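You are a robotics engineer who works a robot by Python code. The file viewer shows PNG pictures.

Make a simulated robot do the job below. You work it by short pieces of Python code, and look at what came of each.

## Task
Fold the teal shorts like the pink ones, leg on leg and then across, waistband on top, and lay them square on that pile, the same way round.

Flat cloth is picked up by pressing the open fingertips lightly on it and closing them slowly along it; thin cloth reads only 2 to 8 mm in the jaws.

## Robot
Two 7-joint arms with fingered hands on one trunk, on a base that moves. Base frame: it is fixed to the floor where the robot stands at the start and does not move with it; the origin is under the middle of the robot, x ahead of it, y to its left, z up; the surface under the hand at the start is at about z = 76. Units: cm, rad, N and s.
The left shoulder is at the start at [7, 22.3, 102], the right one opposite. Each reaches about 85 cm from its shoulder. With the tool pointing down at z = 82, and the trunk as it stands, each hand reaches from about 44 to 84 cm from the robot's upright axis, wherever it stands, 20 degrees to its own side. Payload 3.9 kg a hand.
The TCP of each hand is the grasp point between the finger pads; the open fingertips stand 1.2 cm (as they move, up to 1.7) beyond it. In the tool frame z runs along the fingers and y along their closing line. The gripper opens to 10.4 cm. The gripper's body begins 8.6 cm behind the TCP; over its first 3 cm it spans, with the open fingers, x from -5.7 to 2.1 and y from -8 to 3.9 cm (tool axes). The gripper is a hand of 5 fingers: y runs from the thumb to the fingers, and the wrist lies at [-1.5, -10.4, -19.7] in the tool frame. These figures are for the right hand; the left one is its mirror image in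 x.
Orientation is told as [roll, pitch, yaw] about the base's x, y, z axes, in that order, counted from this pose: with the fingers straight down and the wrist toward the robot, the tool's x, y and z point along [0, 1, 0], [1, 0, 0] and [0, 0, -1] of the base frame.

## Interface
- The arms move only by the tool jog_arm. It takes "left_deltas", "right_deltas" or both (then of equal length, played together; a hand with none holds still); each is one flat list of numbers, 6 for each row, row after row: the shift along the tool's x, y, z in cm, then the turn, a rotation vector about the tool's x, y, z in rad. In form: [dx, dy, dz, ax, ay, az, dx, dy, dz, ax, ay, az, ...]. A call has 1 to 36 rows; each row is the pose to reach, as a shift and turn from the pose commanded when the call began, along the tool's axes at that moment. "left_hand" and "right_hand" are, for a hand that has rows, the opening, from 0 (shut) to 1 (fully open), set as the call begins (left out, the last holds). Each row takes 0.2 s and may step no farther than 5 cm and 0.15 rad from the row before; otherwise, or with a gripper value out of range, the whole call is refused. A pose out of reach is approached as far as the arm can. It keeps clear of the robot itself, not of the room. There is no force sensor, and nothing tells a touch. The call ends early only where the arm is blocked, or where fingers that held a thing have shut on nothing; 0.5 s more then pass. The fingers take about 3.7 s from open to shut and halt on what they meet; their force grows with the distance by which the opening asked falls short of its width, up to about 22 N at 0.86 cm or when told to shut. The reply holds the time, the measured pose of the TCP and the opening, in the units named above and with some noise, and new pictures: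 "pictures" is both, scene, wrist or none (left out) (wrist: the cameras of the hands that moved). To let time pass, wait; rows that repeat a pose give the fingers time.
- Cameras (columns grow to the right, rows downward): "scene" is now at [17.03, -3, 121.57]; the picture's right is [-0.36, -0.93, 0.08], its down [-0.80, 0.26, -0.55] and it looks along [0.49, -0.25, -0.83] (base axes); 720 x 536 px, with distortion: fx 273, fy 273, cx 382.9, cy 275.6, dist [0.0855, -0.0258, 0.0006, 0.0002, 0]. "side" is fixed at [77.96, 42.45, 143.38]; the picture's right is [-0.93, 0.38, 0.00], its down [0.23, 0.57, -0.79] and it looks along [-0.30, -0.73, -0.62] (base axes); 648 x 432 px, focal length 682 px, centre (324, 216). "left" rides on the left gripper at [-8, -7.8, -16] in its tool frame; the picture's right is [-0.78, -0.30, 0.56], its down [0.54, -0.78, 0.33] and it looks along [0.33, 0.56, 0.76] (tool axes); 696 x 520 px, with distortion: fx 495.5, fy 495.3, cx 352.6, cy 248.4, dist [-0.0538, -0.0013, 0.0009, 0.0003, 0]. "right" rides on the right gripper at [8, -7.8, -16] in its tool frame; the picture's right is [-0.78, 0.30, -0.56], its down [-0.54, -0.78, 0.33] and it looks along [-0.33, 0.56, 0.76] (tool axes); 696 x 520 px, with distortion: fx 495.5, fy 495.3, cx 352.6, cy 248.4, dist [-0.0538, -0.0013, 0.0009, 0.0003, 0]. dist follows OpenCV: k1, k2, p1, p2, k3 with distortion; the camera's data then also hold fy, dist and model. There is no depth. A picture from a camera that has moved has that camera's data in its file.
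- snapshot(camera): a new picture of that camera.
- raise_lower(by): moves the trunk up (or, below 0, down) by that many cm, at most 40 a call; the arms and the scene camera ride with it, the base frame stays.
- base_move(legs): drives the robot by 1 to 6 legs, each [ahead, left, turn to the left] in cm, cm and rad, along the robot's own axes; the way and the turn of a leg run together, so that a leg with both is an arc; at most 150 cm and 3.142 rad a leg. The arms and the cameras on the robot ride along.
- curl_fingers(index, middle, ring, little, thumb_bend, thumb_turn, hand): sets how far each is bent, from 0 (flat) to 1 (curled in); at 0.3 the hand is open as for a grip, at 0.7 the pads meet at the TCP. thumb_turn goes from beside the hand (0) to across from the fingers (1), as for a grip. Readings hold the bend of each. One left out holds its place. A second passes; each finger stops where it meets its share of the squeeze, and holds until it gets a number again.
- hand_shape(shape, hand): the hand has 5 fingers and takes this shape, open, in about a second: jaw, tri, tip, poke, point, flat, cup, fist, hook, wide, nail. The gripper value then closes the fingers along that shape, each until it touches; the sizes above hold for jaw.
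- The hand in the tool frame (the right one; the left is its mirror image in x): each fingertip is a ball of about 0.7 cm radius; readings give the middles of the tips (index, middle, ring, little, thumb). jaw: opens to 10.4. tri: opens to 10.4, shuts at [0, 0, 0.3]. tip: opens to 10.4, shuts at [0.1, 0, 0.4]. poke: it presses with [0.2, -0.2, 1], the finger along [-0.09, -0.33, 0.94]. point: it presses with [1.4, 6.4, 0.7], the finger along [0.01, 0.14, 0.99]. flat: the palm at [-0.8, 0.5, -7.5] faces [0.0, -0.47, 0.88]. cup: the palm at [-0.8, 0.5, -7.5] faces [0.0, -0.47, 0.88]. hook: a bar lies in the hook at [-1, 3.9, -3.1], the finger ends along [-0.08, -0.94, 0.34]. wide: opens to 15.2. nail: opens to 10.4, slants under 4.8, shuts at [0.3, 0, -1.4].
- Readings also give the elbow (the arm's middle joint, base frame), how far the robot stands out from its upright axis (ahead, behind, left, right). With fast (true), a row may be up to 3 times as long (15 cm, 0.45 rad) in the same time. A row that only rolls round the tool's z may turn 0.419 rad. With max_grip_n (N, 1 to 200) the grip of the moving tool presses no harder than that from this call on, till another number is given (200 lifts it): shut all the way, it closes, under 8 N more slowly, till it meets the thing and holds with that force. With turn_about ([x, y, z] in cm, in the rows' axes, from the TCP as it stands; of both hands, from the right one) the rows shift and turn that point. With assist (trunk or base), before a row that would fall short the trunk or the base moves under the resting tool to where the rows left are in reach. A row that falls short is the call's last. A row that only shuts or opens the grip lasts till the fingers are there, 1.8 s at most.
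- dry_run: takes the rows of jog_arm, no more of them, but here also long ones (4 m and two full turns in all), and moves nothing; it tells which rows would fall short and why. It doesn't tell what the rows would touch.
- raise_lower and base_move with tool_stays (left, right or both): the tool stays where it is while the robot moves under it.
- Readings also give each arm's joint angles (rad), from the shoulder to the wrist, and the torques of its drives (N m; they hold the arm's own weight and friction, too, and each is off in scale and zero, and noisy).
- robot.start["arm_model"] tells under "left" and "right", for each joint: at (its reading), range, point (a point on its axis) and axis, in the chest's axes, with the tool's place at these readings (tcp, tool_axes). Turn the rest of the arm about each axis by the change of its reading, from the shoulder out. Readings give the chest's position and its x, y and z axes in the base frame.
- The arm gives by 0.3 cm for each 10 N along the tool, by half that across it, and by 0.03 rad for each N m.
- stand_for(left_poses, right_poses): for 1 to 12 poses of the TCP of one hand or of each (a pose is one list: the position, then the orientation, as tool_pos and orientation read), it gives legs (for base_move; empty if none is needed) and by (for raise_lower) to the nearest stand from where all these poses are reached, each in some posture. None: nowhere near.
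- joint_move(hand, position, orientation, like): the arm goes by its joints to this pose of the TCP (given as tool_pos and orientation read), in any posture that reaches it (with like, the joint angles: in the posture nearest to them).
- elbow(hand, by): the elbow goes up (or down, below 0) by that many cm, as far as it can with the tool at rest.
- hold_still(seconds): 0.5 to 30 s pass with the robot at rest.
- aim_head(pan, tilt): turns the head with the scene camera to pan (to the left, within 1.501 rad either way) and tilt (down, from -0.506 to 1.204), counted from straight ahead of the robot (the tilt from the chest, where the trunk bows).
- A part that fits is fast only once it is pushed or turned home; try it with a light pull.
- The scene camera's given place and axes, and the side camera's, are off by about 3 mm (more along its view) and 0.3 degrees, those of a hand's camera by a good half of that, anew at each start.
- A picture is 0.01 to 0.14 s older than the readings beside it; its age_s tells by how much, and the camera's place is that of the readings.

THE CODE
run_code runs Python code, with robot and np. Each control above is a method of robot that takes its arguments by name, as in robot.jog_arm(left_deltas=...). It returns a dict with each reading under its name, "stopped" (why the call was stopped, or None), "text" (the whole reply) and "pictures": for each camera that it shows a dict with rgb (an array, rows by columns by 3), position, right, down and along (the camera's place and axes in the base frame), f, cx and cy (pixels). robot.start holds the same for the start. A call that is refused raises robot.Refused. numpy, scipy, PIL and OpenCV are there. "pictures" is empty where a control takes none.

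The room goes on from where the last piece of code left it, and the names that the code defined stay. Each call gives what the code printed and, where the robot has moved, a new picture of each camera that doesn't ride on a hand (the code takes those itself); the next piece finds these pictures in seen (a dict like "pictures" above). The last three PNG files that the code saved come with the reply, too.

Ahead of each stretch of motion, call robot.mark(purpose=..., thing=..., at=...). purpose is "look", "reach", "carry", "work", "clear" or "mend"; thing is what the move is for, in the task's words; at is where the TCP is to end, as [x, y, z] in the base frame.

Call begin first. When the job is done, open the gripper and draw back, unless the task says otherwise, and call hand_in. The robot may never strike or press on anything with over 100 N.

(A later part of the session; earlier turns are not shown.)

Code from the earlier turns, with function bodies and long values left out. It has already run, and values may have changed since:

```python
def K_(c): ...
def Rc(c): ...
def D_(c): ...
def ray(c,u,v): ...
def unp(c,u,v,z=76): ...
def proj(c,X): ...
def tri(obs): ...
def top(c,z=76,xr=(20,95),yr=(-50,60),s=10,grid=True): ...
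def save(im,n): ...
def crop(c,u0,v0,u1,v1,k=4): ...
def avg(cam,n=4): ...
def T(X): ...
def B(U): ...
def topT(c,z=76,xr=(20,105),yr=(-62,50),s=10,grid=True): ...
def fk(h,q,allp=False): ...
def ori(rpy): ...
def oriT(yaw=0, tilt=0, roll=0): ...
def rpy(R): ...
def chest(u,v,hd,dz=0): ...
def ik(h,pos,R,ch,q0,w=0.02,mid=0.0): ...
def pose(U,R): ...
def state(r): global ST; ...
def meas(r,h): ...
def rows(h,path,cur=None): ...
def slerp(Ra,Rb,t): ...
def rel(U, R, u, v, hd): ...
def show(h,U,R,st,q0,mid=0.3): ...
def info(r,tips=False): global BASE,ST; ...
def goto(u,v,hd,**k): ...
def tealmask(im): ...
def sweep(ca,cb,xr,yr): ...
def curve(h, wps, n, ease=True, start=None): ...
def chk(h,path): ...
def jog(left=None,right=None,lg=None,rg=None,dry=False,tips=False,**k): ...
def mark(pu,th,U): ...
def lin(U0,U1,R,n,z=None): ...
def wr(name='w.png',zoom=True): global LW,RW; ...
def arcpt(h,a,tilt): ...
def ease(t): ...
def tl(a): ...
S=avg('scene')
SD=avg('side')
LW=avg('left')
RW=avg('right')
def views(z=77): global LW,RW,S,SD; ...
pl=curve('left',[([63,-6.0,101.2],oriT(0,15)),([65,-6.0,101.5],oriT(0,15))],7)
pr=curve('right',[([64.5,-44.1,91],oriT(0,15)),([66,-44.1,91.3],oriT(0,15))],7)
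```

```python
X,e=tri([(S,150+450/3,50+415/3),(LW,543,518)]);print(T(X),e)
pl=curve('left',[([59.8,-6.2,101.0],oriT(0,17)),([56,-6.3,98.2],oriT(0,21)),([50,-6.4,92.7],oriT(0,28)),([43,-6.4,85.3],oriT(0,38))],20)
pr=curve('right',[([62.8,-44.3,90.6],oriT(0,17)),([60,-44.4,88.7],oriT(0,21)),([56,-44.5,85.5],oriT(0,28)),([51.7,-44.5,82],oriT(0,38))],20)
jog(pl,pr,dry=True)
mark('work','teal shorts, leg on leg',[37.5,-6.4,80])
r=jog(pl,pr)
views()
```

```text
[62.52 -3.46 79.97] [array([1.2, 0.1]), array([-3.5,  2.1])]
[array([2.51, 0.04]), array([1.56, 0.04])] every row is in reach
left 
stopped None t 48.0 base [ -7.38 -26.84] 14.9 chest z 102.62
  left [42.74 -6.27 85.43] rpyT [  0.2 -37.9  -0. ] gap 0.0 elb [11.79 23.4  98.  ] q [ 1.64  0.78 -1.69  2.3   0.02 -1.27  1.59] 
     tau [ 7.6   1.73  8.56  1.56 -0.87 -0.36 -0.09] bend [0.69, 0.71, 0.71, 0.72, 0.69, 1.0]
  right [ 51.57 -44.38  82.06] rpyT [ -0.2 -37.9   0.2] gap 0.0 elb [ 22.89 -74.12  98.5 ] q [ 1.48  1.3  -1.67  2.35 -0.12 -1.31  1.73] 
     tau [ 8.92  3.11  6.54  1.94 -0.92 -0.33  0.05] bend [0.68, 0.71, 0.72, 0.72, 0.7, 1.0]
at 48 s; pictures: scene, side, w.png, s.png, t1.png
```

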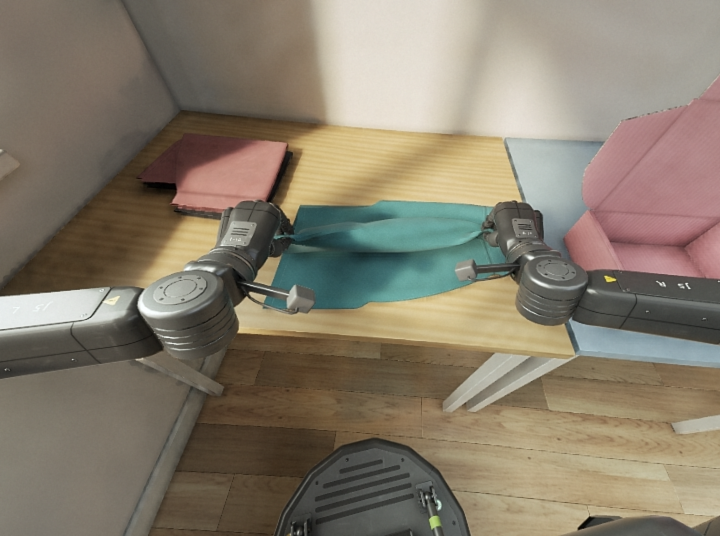

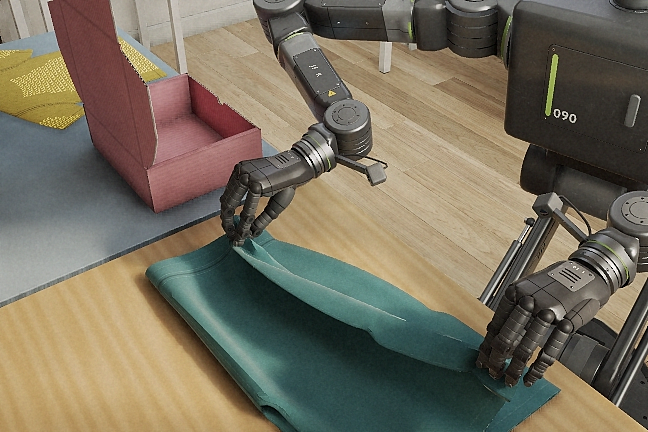

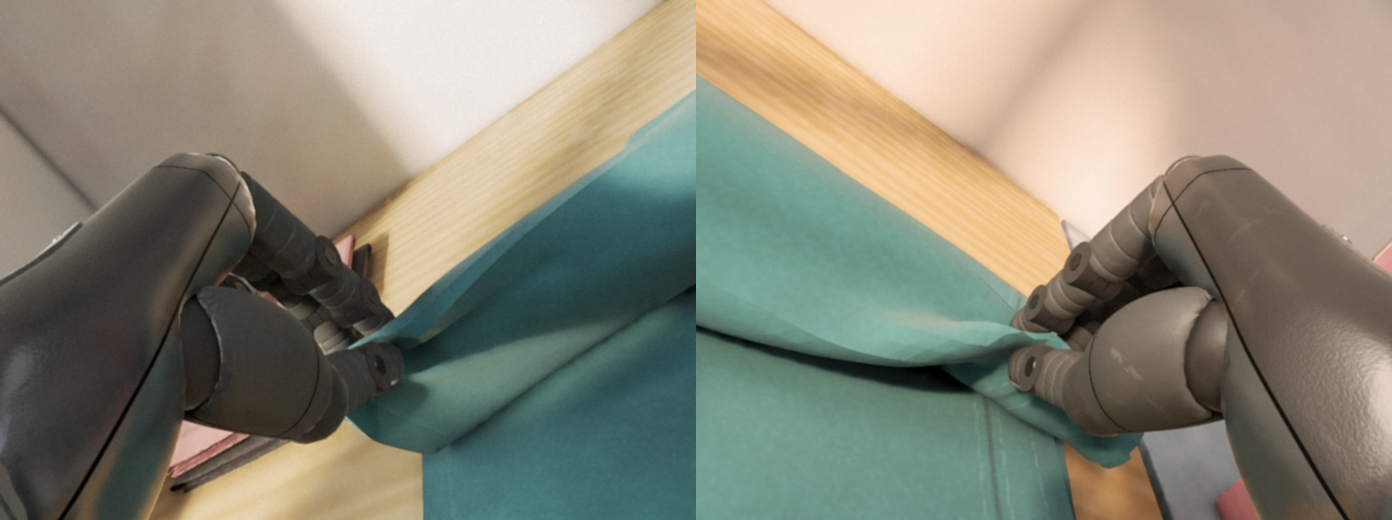

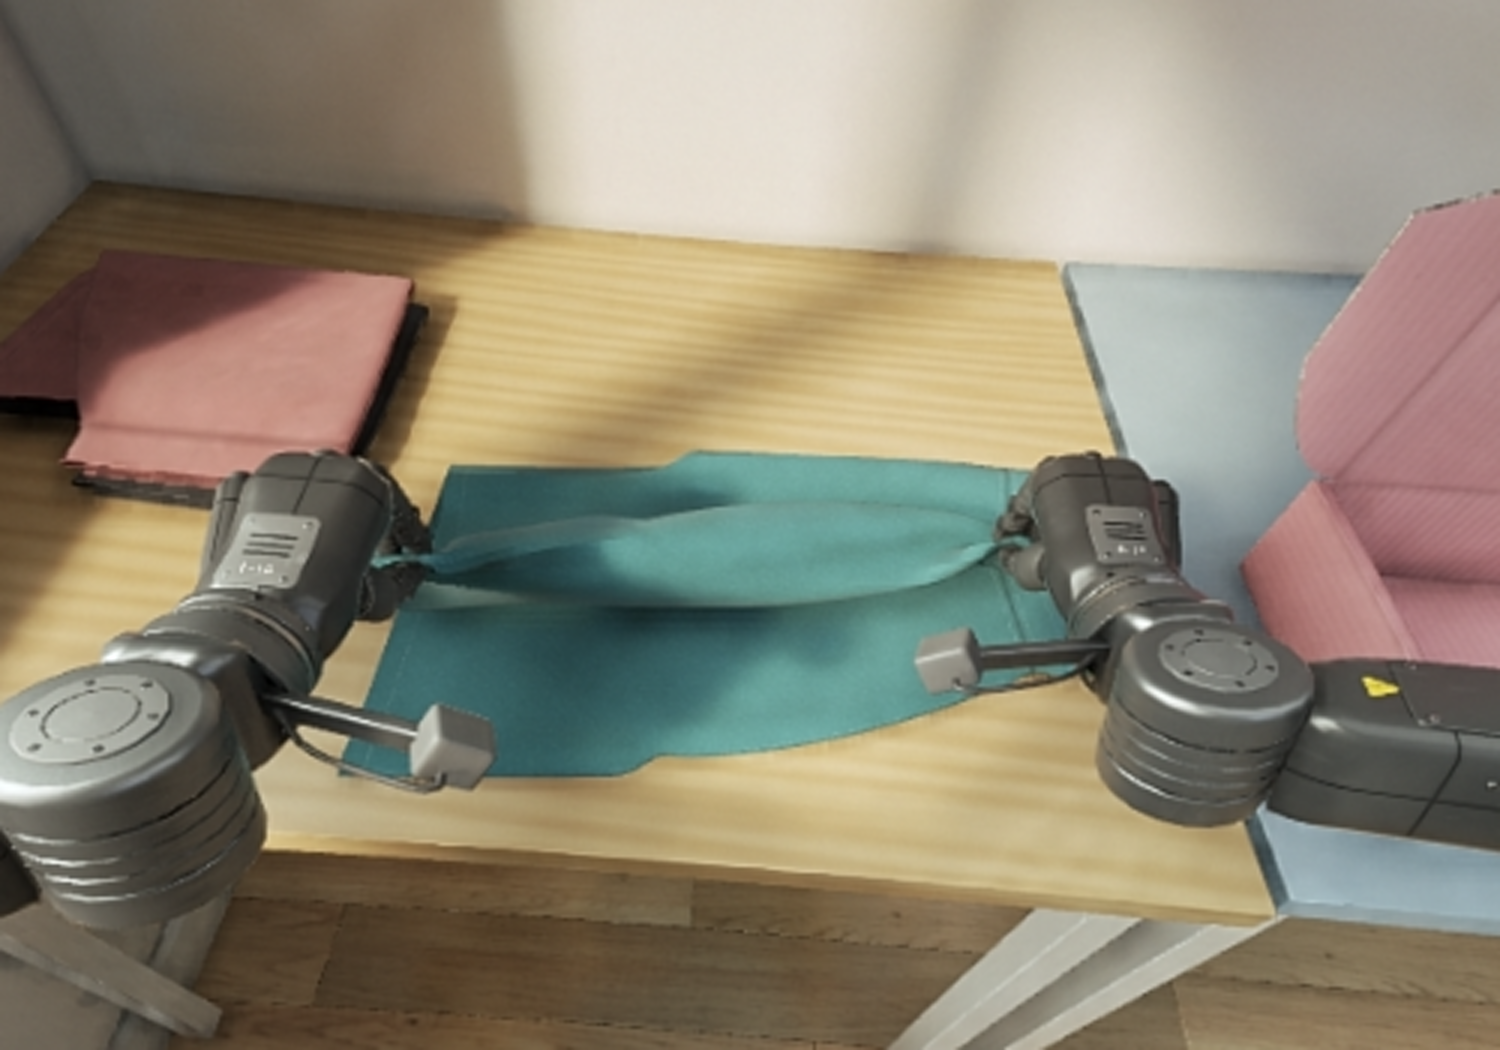

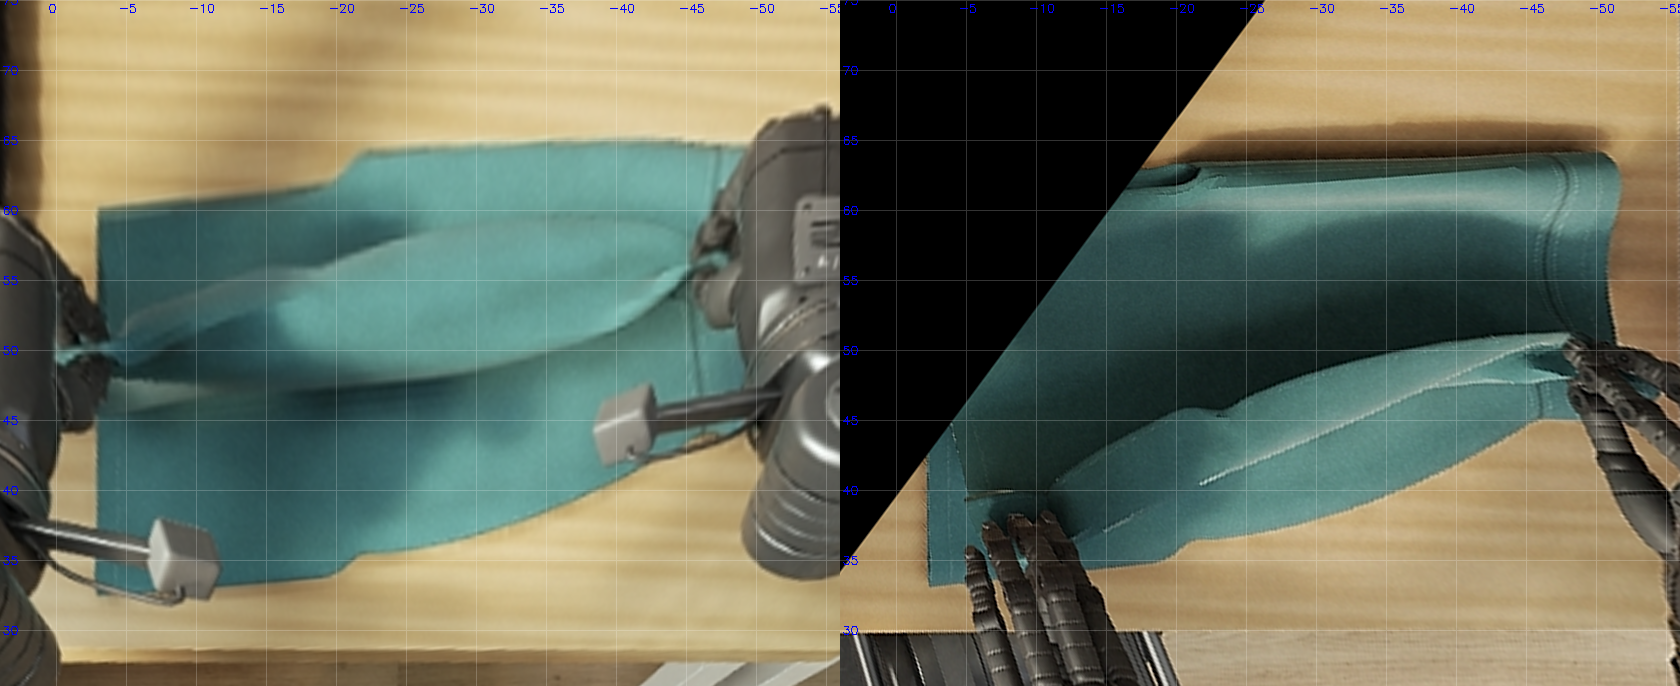

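```python
pl=curve('left',[([39.2,-6.3,80.2],oriT(0,50))],8)
pr=curve('right',[([49.8,-44.4,80.0],oriT(0,50))],8)
jog(pl,pr,dry=True)
pl2=curve('left',[([38.6,-6.3,80.3],oriT(0,50)),([33,-6.3,81.5],oriT(0,48))],10,start=pl[-1])
pr2=curve('right',[([49.2,-44.4,80.1],oriT(0,50)),([43.6,-44.4,81.5],oriT(0,48))],10,start=pr[-1])
jog(pl+pl2,pr+pr2,dry=True)
```

```text
[array([1.37, 0.04]), array([0.59, 0.04])] every row is in reach
left 
[array([1.37, 0.04]), array([1.13, 0.04])] left hand would fall short: row 17, 18 (row 17: joint 4 at its end (1 is at the shoulder); short by 0.6 cm and 0.0 rad; the last pose is in reach with the trunk moved by 5.0 cm; with assist the robot looks for a place from which the rows are in reach)
right hand would fall short: row 16, 17, 18 (row 16: joint 4 at its end (1 is at the shoulder); short by 0.7 cm and 0.0 rad; the last pose is in reach with the trunk moved by 5.0 cm; with assist the robot looks for a place from which the rows are in reach)
left
at 48 s; pictures: scene, side
```

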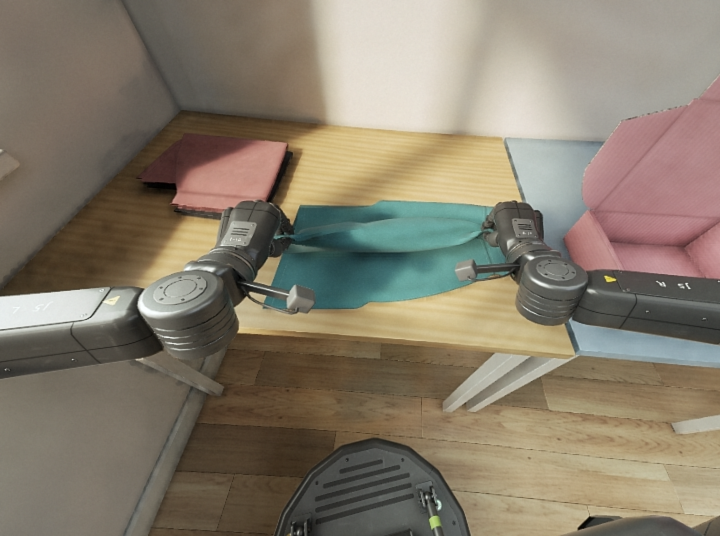

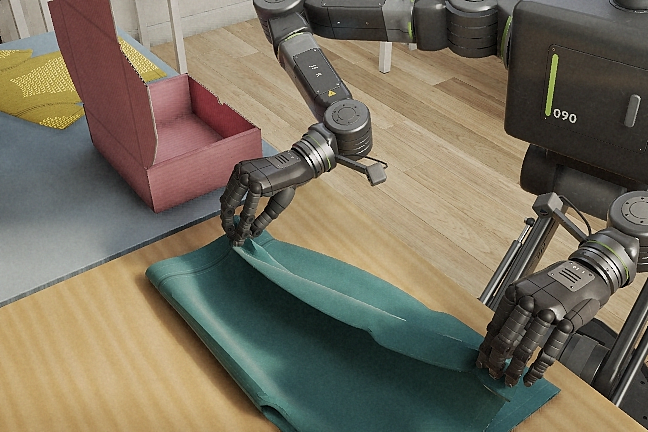

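```python
r=jog(pl,pr)
mark('clear','teal shorts',[36.5,-6.3,80.5])
pl2=curve('left',[([37.4,-6.3,80.3],oriT(0,50))],7)
pr2=curve('right',[([48.2,-44.4,80.1],oriT(0,50))],7)
jog(pl2,pr2,dry=True)
r=jog(pl2,pr2,0.35,0.35)
views()
```

```text
stopped None t 50.3 base [ -7.38 -26.84] 14.9 chest z 102.69
  left [38.94 -6.22 80.39] rpyT [ -0.2 -50.    0.1] gap 0.0 elb [ 9.08 23.69 92.3 ] q [ 1.39  0.81 -1.85  2.33 -0.58 -1.35  1.77] 
     tau [ 5.96  3.88  7.48  2.76 -0.84 -0.86 -0.17] bend [0.69, 0.71, 0.71, 0.72, 0.69, 1.0]
  right [ 49.67 -44.34  80.01] rpyT [ -0.3 -49.7   0.1] gap 0.0 elb [ 23.13 -73.56  96.  ] q [ 1.3   1.25 -1.76  2.34 -0.57 -1.46  1.9 ] 
     tau [ 8.47  4.64  5.89  2.58 -0.82 -0.57 -0.07] bend [0.68, 0.71, 0.72, 0.72, 0.7, 1.0]
[array([0.46, 0.  ]), array([0.41, 0.  ])] every row is in reach
left 
stopped None t 53.7 base [ -7.38 -26.84] 14.9 chest z 102.69
  left [37.23 -6.19 80.36] rpyT [  0.  -49.9   0.1] gap 3.62 elb [ 8.23 24.01 91.9 ] q [ 1.36  0.83 -1.86  2.37 -0.62 -1.38  1.75] 
     tau [ 5.52  2.12  7.36  4.04 -0.93 -0.25 -0.09] bend [0.56, 0.56, 0.56, 0.56, 0.56, 1.0]
  right [ 48.09 -44.28  80.06] rpyT [ -0.3 -49.7  -0. ] gap 3.68 elb [ 22.77 -73.78  95.8 ] q [ 1.27  1.26 -1.77  2.39 -0.59 -1.5   1.89] 
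     tau [ 8.05  3.93  5.34  3.26 -0.98 -0.25  0.08] bend [0.56, 0.56, 0.56, 0.56, 0.55, 1.0]
at 54 s; pictures: scene, side, w.png, s.png, t1.png
```

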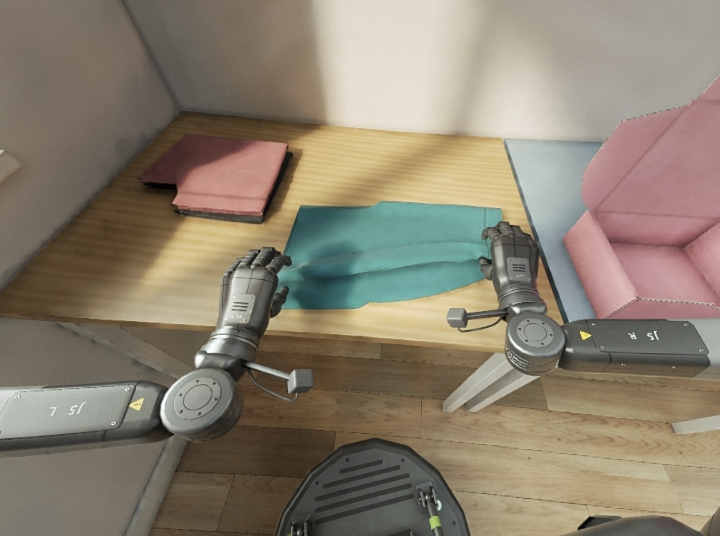

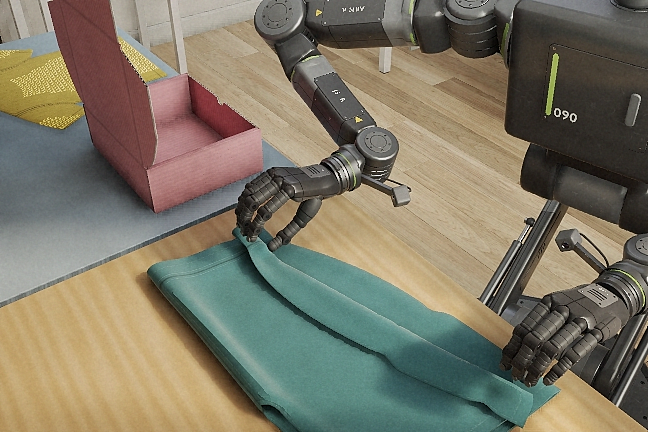

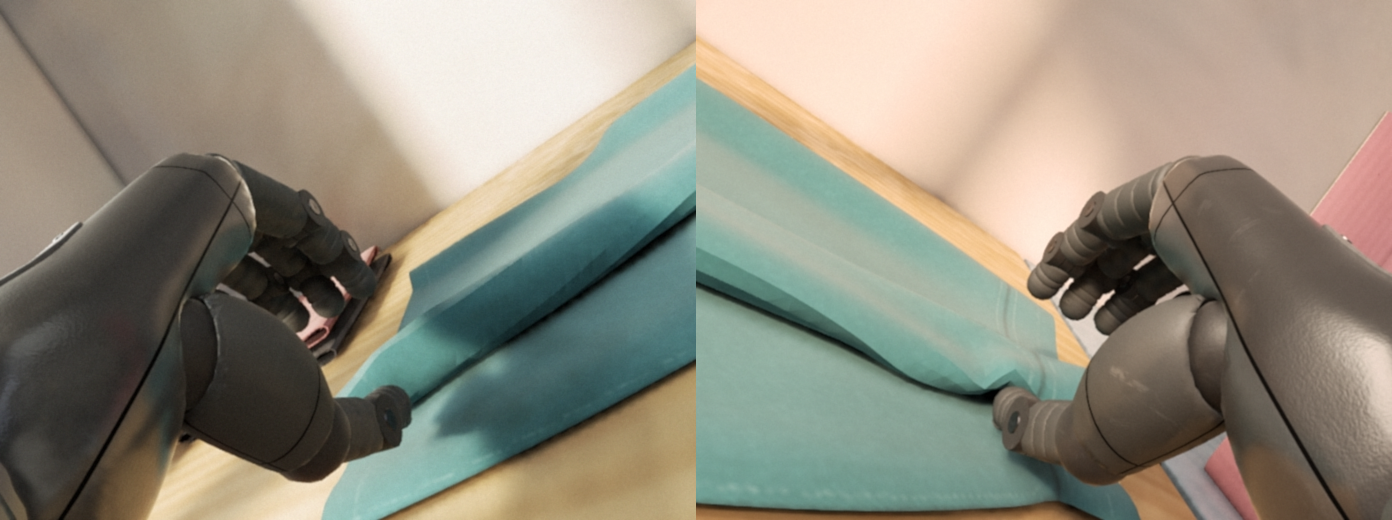

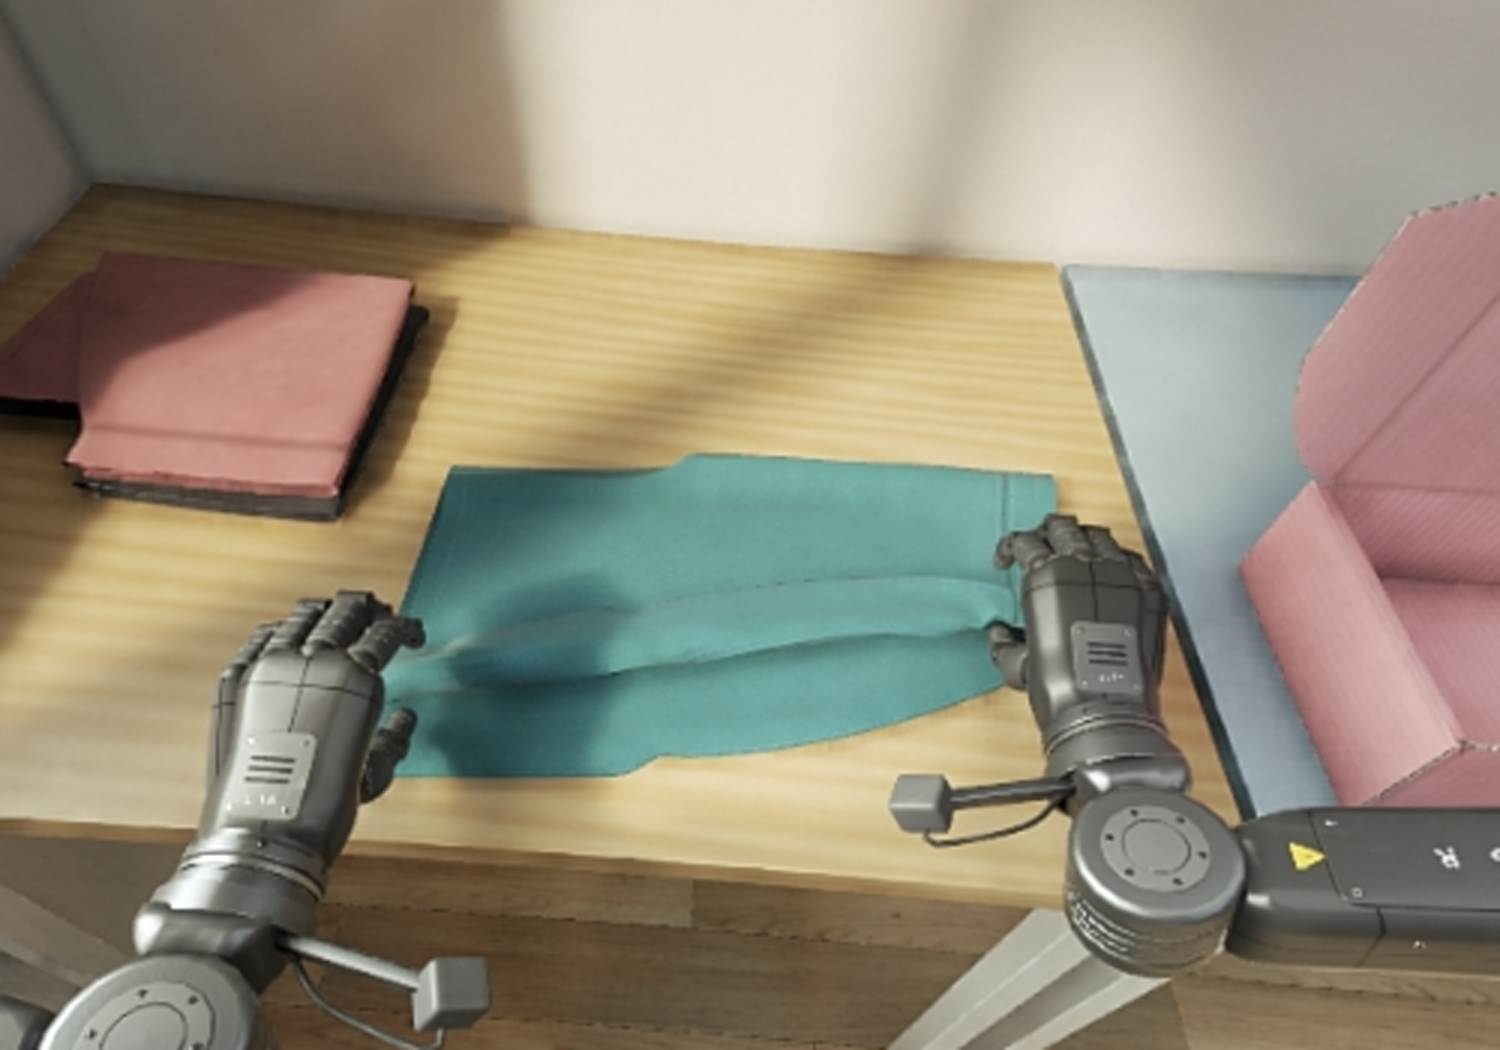

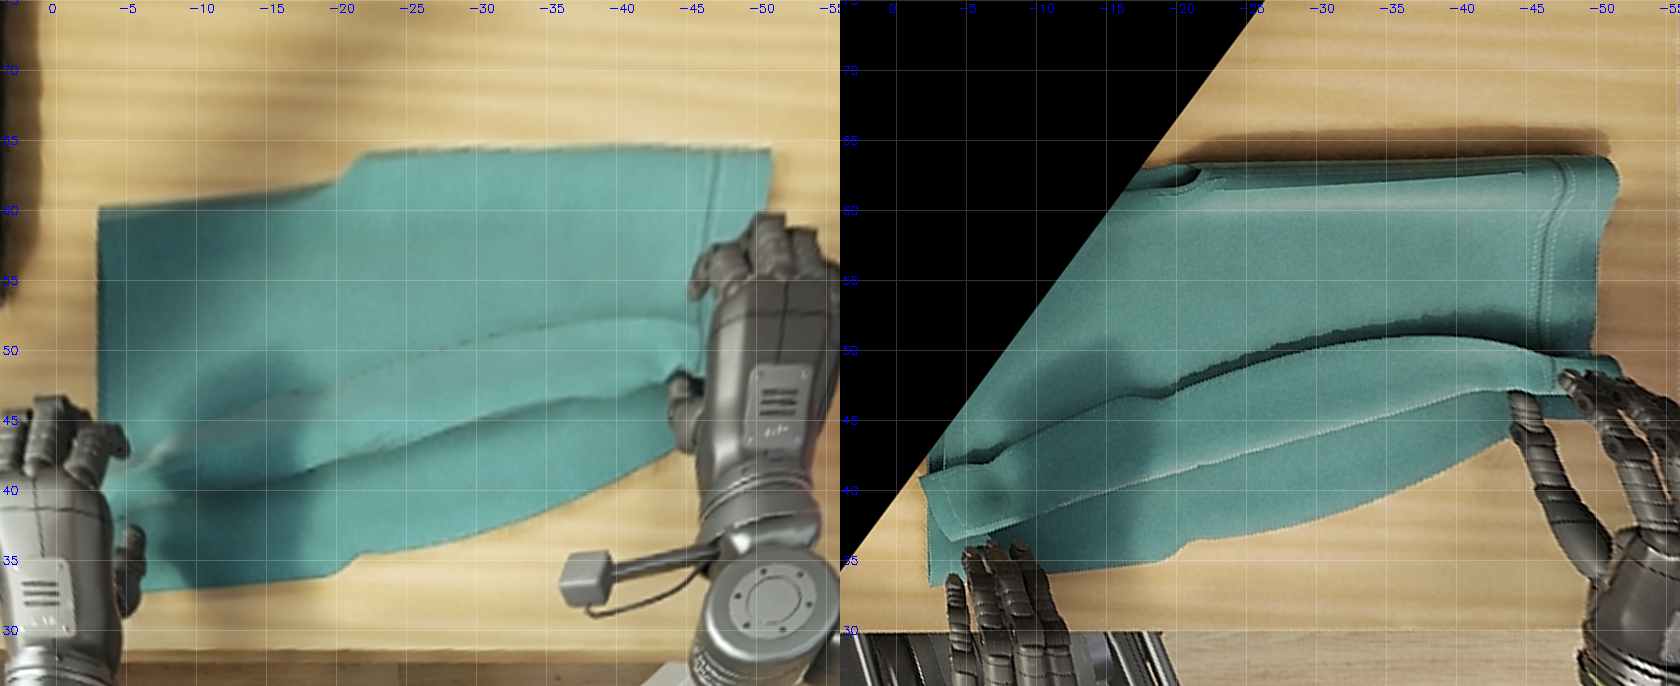

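```python
save(crop(SD,200,190,600,432,4),'sd.png')
save(np.hstack([crop(LW,300,150,696,520,2),crop(RW,0,150,396,520,2)]),'w2.png')
print('flap notch',T(tri([(S,150+640/3,50+612/3),(SD,370,347)])[0]))
```

```text
flap notch [ 47.02 -20.06  77.25]
at 54 s; pictures: sd.png, w2.png
```

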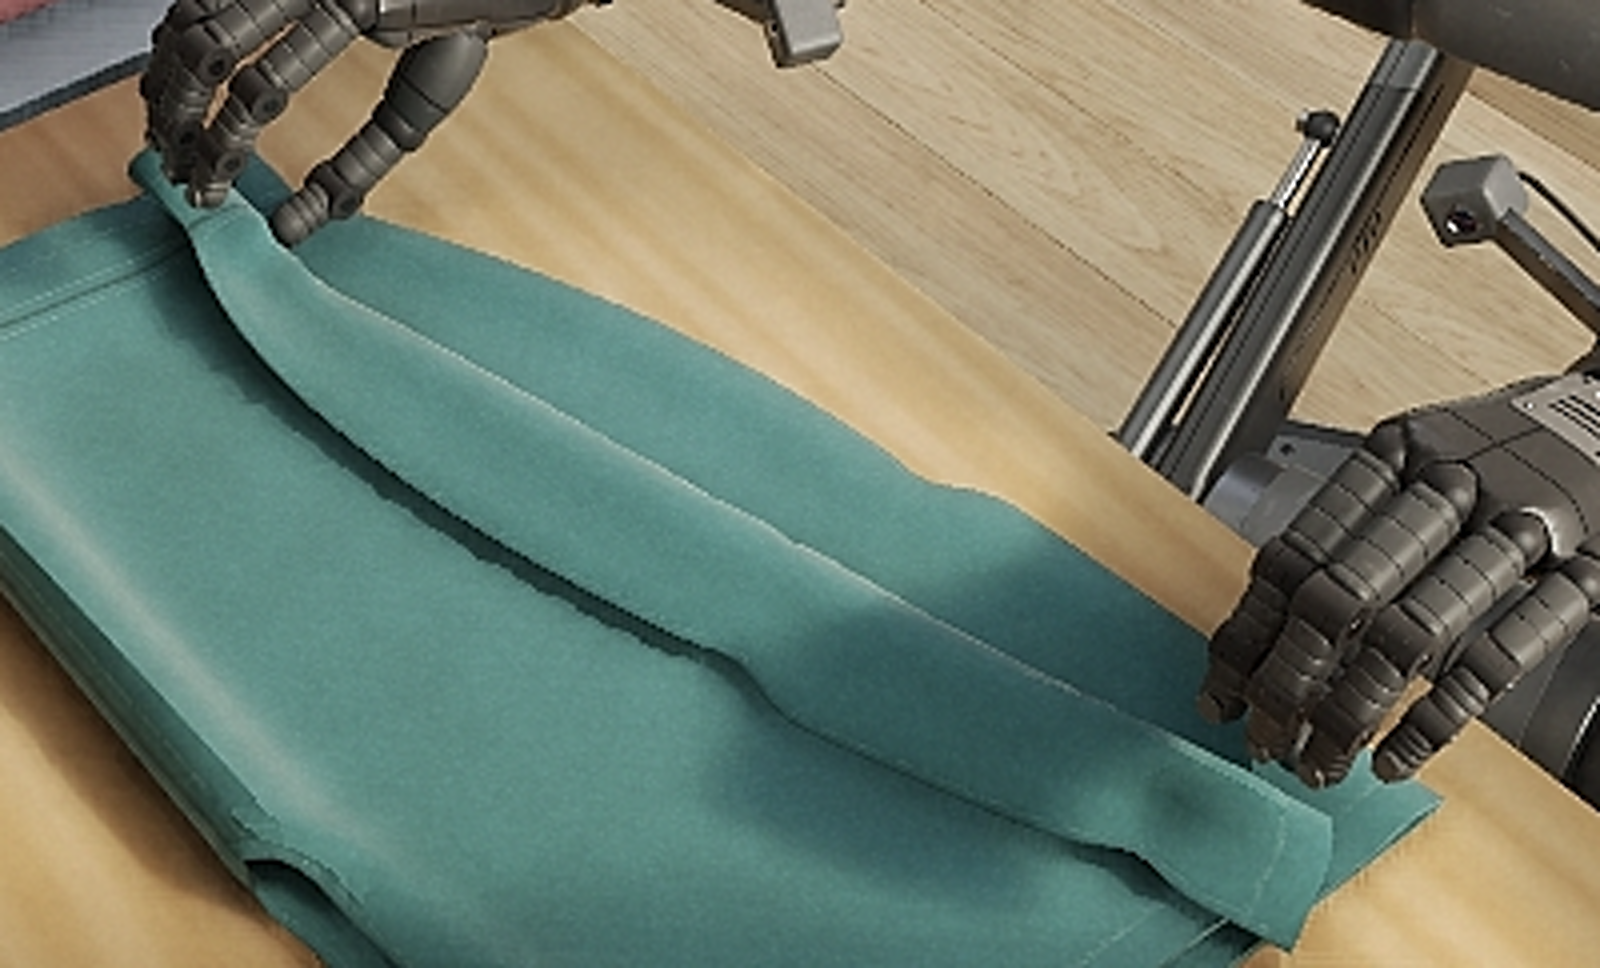

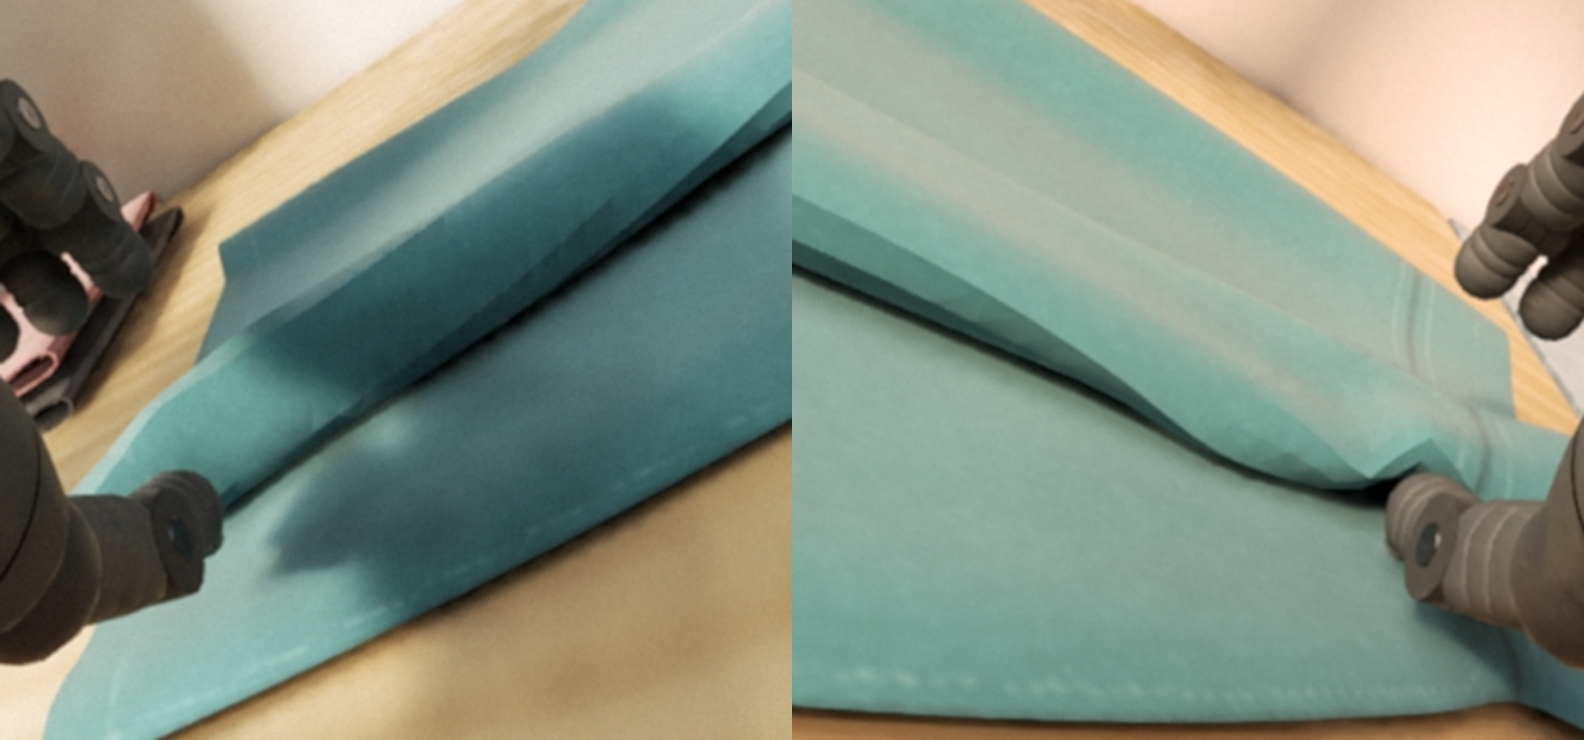

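```python
pl=curve('left',[([35.3,-6.3,82.5],oriT(0,38)),([38,-8,86],oriT(0,8)),([42.5,-10,83],oriT(0,-18)),([43.2,-10,79.6],oriT(0,-20))],20)
pr=curve('right',[([46,-44.4,82.3],oriT(0,38)),([46.5,-39,86],oriT(0,8)),([49.3,-32,83],oriT(0,-18)),([49.8,-31.5,79.6],oriT(0,-20))],20)
jog(pl,pr,dry=True)
```

```text
[array([1.44, 0.13]), array([2.03, 0.13])] right hand would fall short: row 6, 7, 8, 9 (row 6: joint 4 at its end (1 is at the shoulder); short by 0.9 cm and 0.07 rad; another posture of the arm reaches the last pose; with assist the robot looks for a place from which the rows are in reach)
left
at 54 s; pictures: scene, side
```

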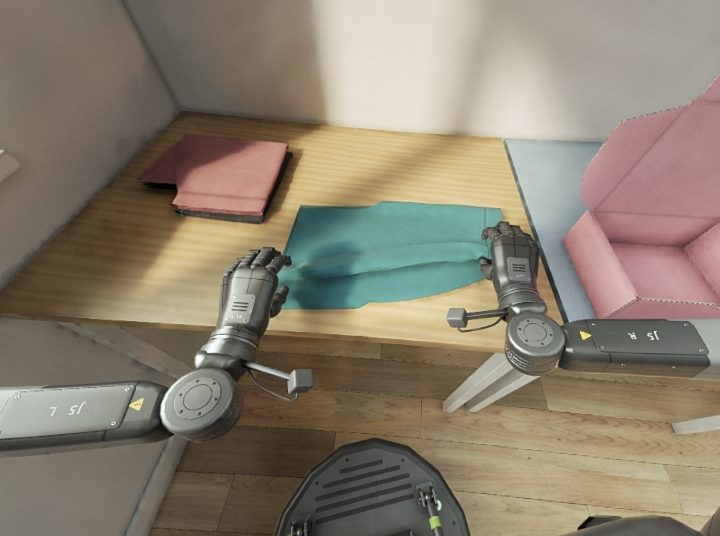

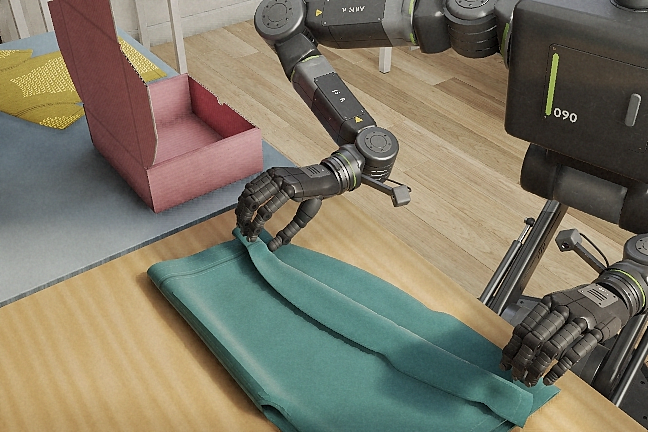

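```python
pl=curve('left',[([36.6,-6.3,82.3],oriT(0,34)),([39,-8,85],oriT(0,6)),([43,-10,82.5],oriT(0,-18)),([43.8,-10,79.3],oriT(0,-20))],20)
pr=curve('right',[([47.6,-44.4,82],oriT(0,32)),([48.5,-39.5,85],oriT(0,4)),([50,-32,82.5],oriT(0,-18)),([50.4,-31.5,79.35],oriT(0,-20))],20)
jog(pl,pr,dry=True)
d=robot.dry_run(left_deltas=rows('left',pl),right_deltas=rows('right',pr))
if 'every row' in d['text']:
    mark('mend','turned-back edge of the teal shorts',[43.8,-10,79.3])
    r=jog(pl,pr,0.5,0.5,tips=True)
    views()
```

```text
[array([1.3 , 0.13]), array([2.08, 0.12])] every row is in reach
left 
stopped None t 58.1 base [ -7.38 -26.84] 14.9 chest z 102.71
  left [43.63 -9.86 79.38] rpyT [ 0.  20.  -0.1] gap 5.02 elb [ 20.73  14.81 102.2 ] q [ 1.79  0.4  -1.59  1.6   1.33 -1.38  0.96] 
     tau [ 9.98  1.21  9.97  0.36 -0.27  0.22 -0.02] bend [0.5, 0.5, 0.5, 0.5, 0.52, 1.0]
     tips [[-0.59, 3.27, 0.41], [1.1, 3.31, 0.4], [2.73, 3.36, 0.01], [4.25, 3.58, -1.17], [0.02, -3.33, 0.33]]
  right [ 50.3  -31.46  79.28] rpyT [-0.3 19.8 -0.1] gap 5.16 elb [ 34.81 -60.66 100.2 ] q [ 1.7   0.76 -1.47  1.73  1.23 -1.52  1.23] 
     tau [15.45  0.58  7.85  1.22 -0.36  0.17  0.03] bend [0.5, 0.5, 0.5, 0.5, 0.5, 1.0]
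     tips [[0.56, 3.28, 0.45], [-1.05, 3.26, 0.38], [-2.73, 3.3, 0.04], [-4.32, 3.54, -1.24], [0.0, -3.43, 0.29]]
at 58 s; pictures: scene, side, w.png, s.png, t1.png
```

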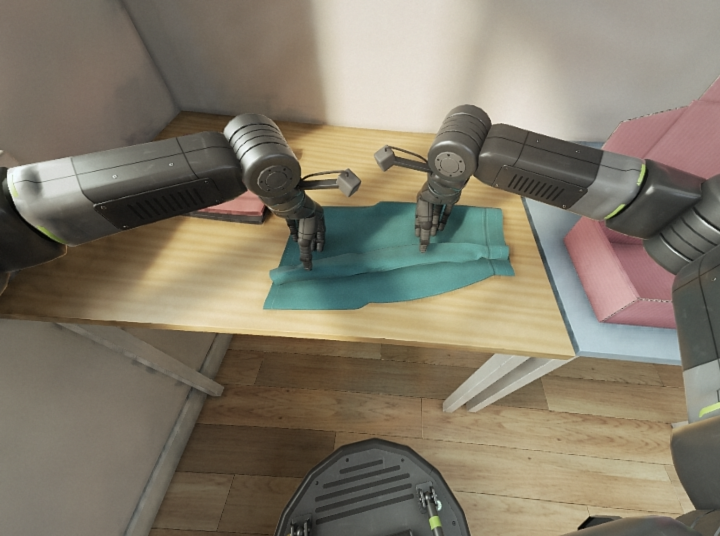

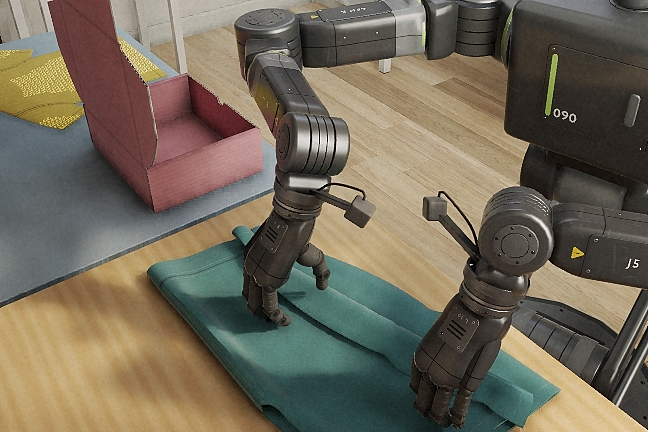

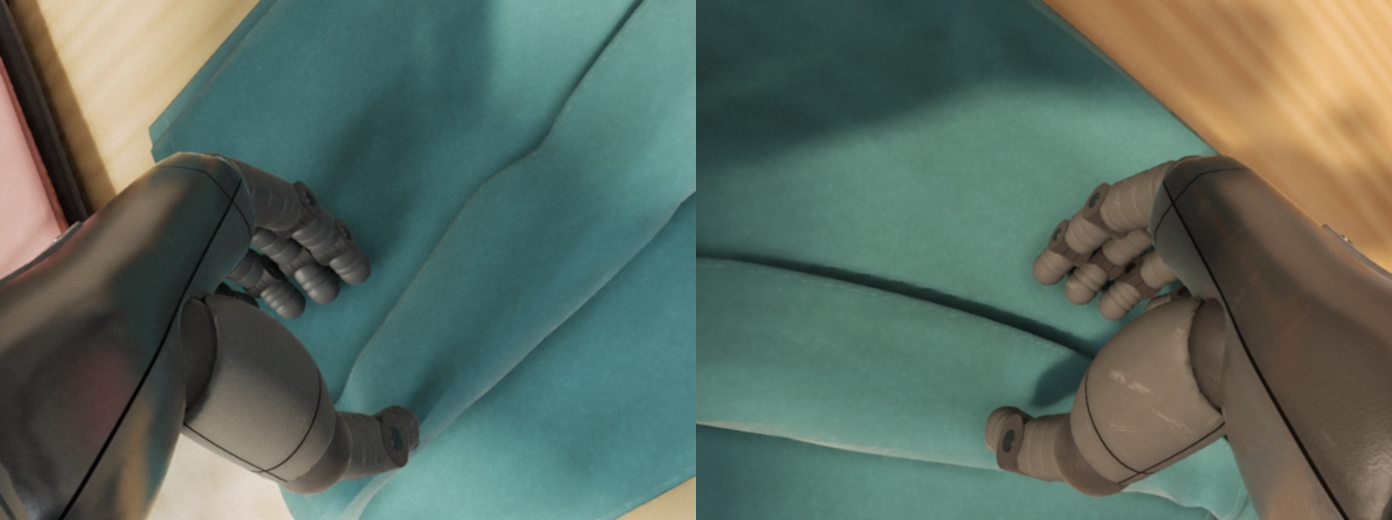

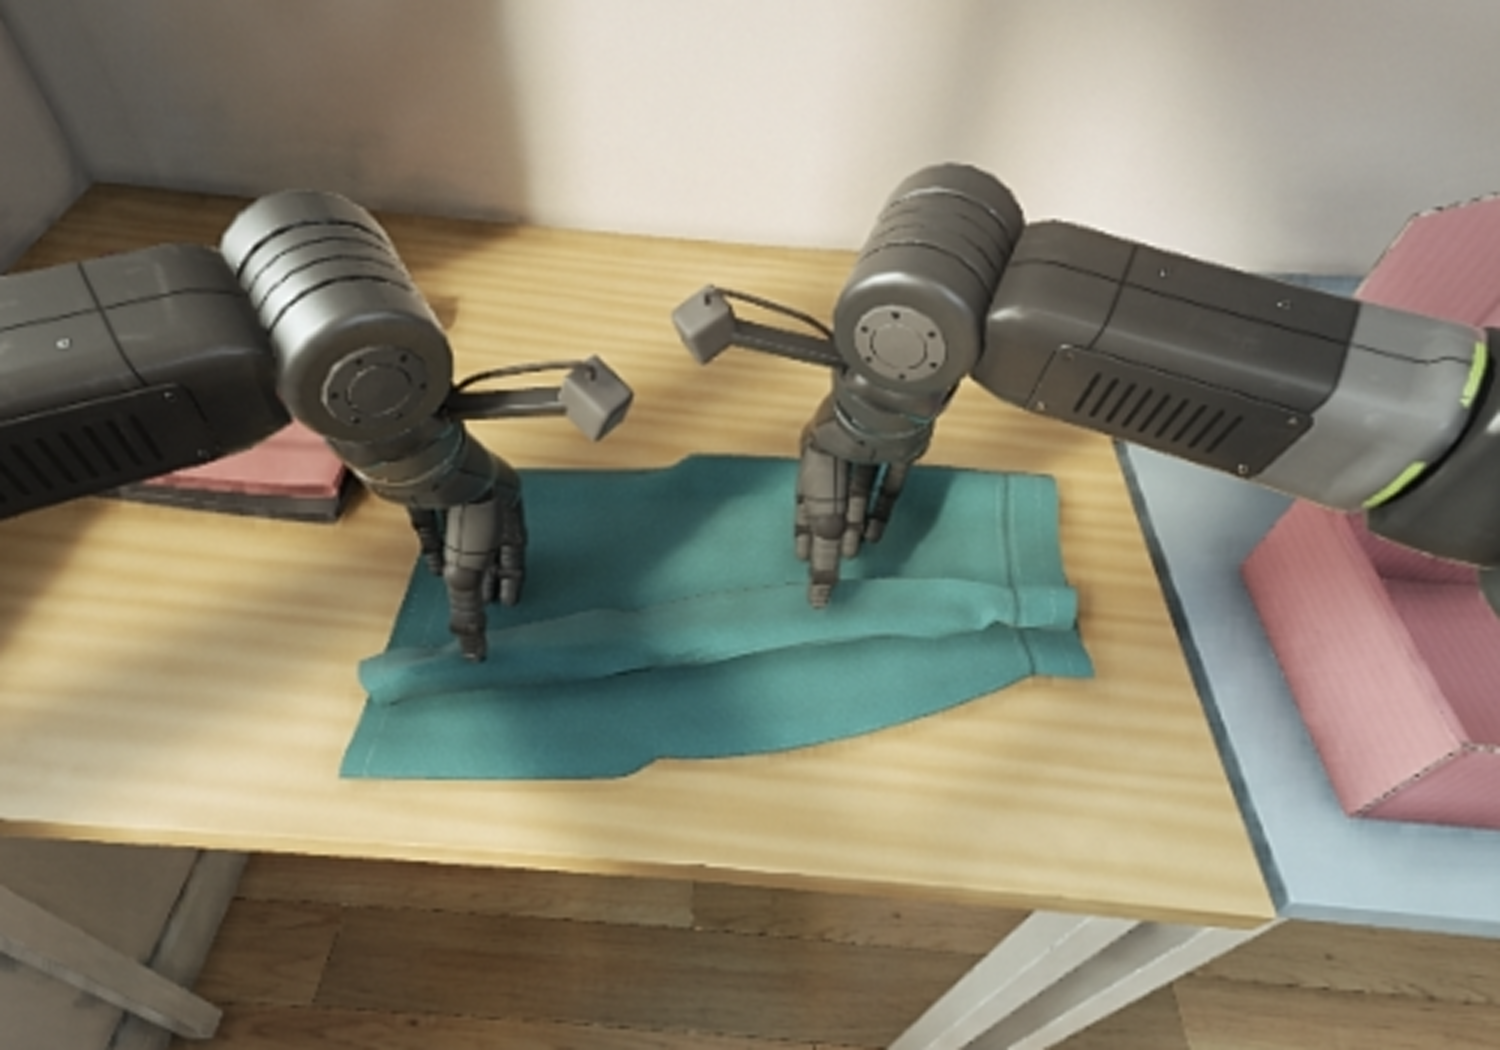

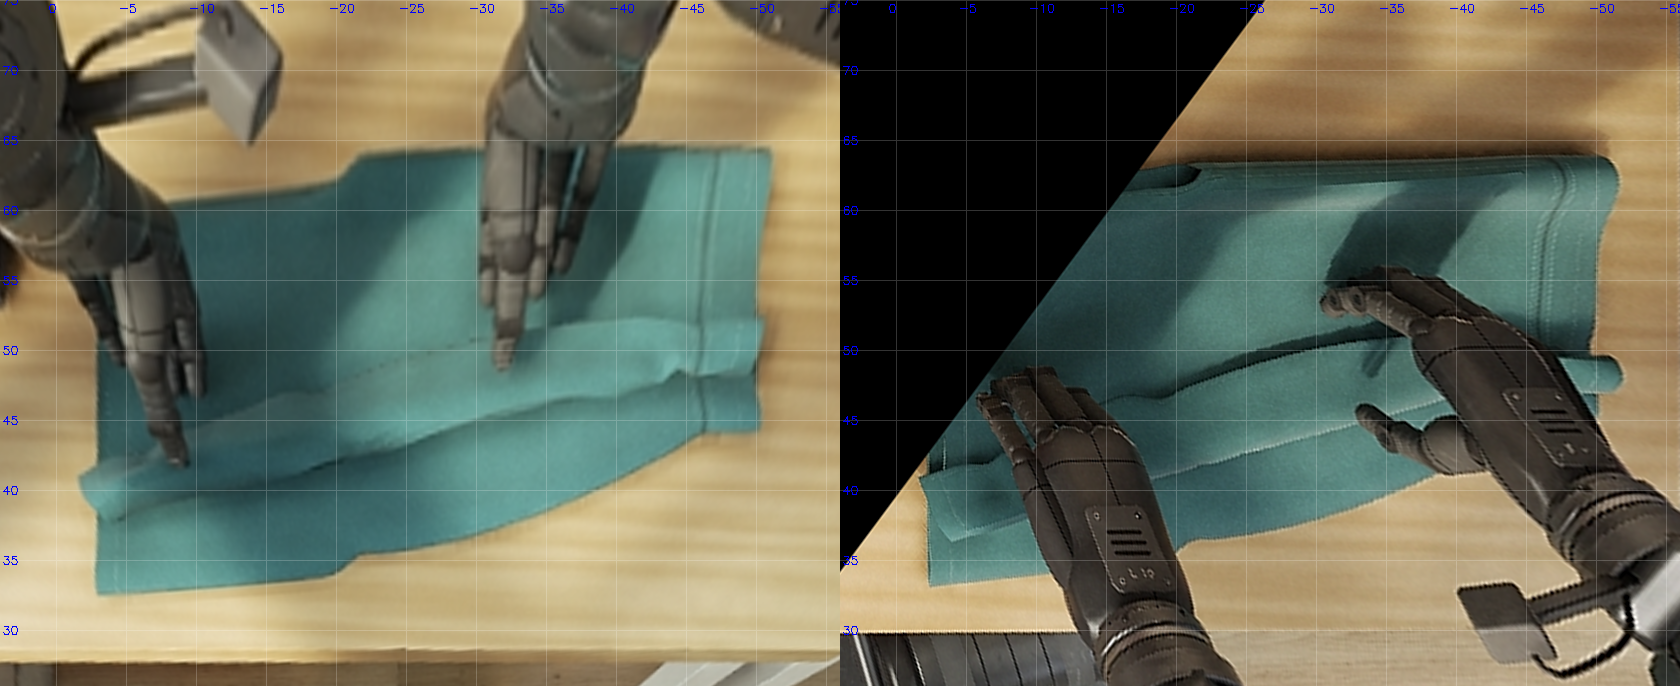

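```python
pl=curve('left',[([35.8,-10,79.25],oriT(0,-20))],11)
pr=curve('right',[([42.2,-31.5,79.35],oriT(0,-20))],11)
jog(pl,pr,dry=True)
mark('mend','turned-back edge of the teal shorts',[35.8,-10,79.3])
r=jog(pl,pr)
views()
```

```text
[array([1.3, 0. ]), array([1.33, 0.  ])] every row is in reach
left 
stopped None t 60.8 base [ -7.38 -26.84] 14.9 chest z 102.74
  left [35.63 -9.93 79.33] rpyT [ 0.  19.9 -0.1] gap 5.02 elb [ 18.02  18.29 102.4 ] q [ 1.8   0.53 -1.6   1.94  1.3  -1.42  1.17] 
     tau [ 8.93  0.77  9.43 -0.03 -0.21  0.05 -0.1 ] bend [0.5, 0.5, 0.5, 0.5, 0.52, 1.0]
  right [ 42.07 -31.46  79.3 ] rpyT [-0.3 20.1 -0.1] gap 5.16 elb [ 33.68 -62.64  99.7 ] q [ 1.68  0.83 -1.45  2.04  1.23 -1.61  1.45] 
     tau [13.66  0.82  7.27  1.   -0.29  0.07  0.03] bend [0.5, 0.5, 0.5, 0.5, 0.5, 1.0]
at 61 s; pictures: scene, side, w.png, s.png, t1.png
```

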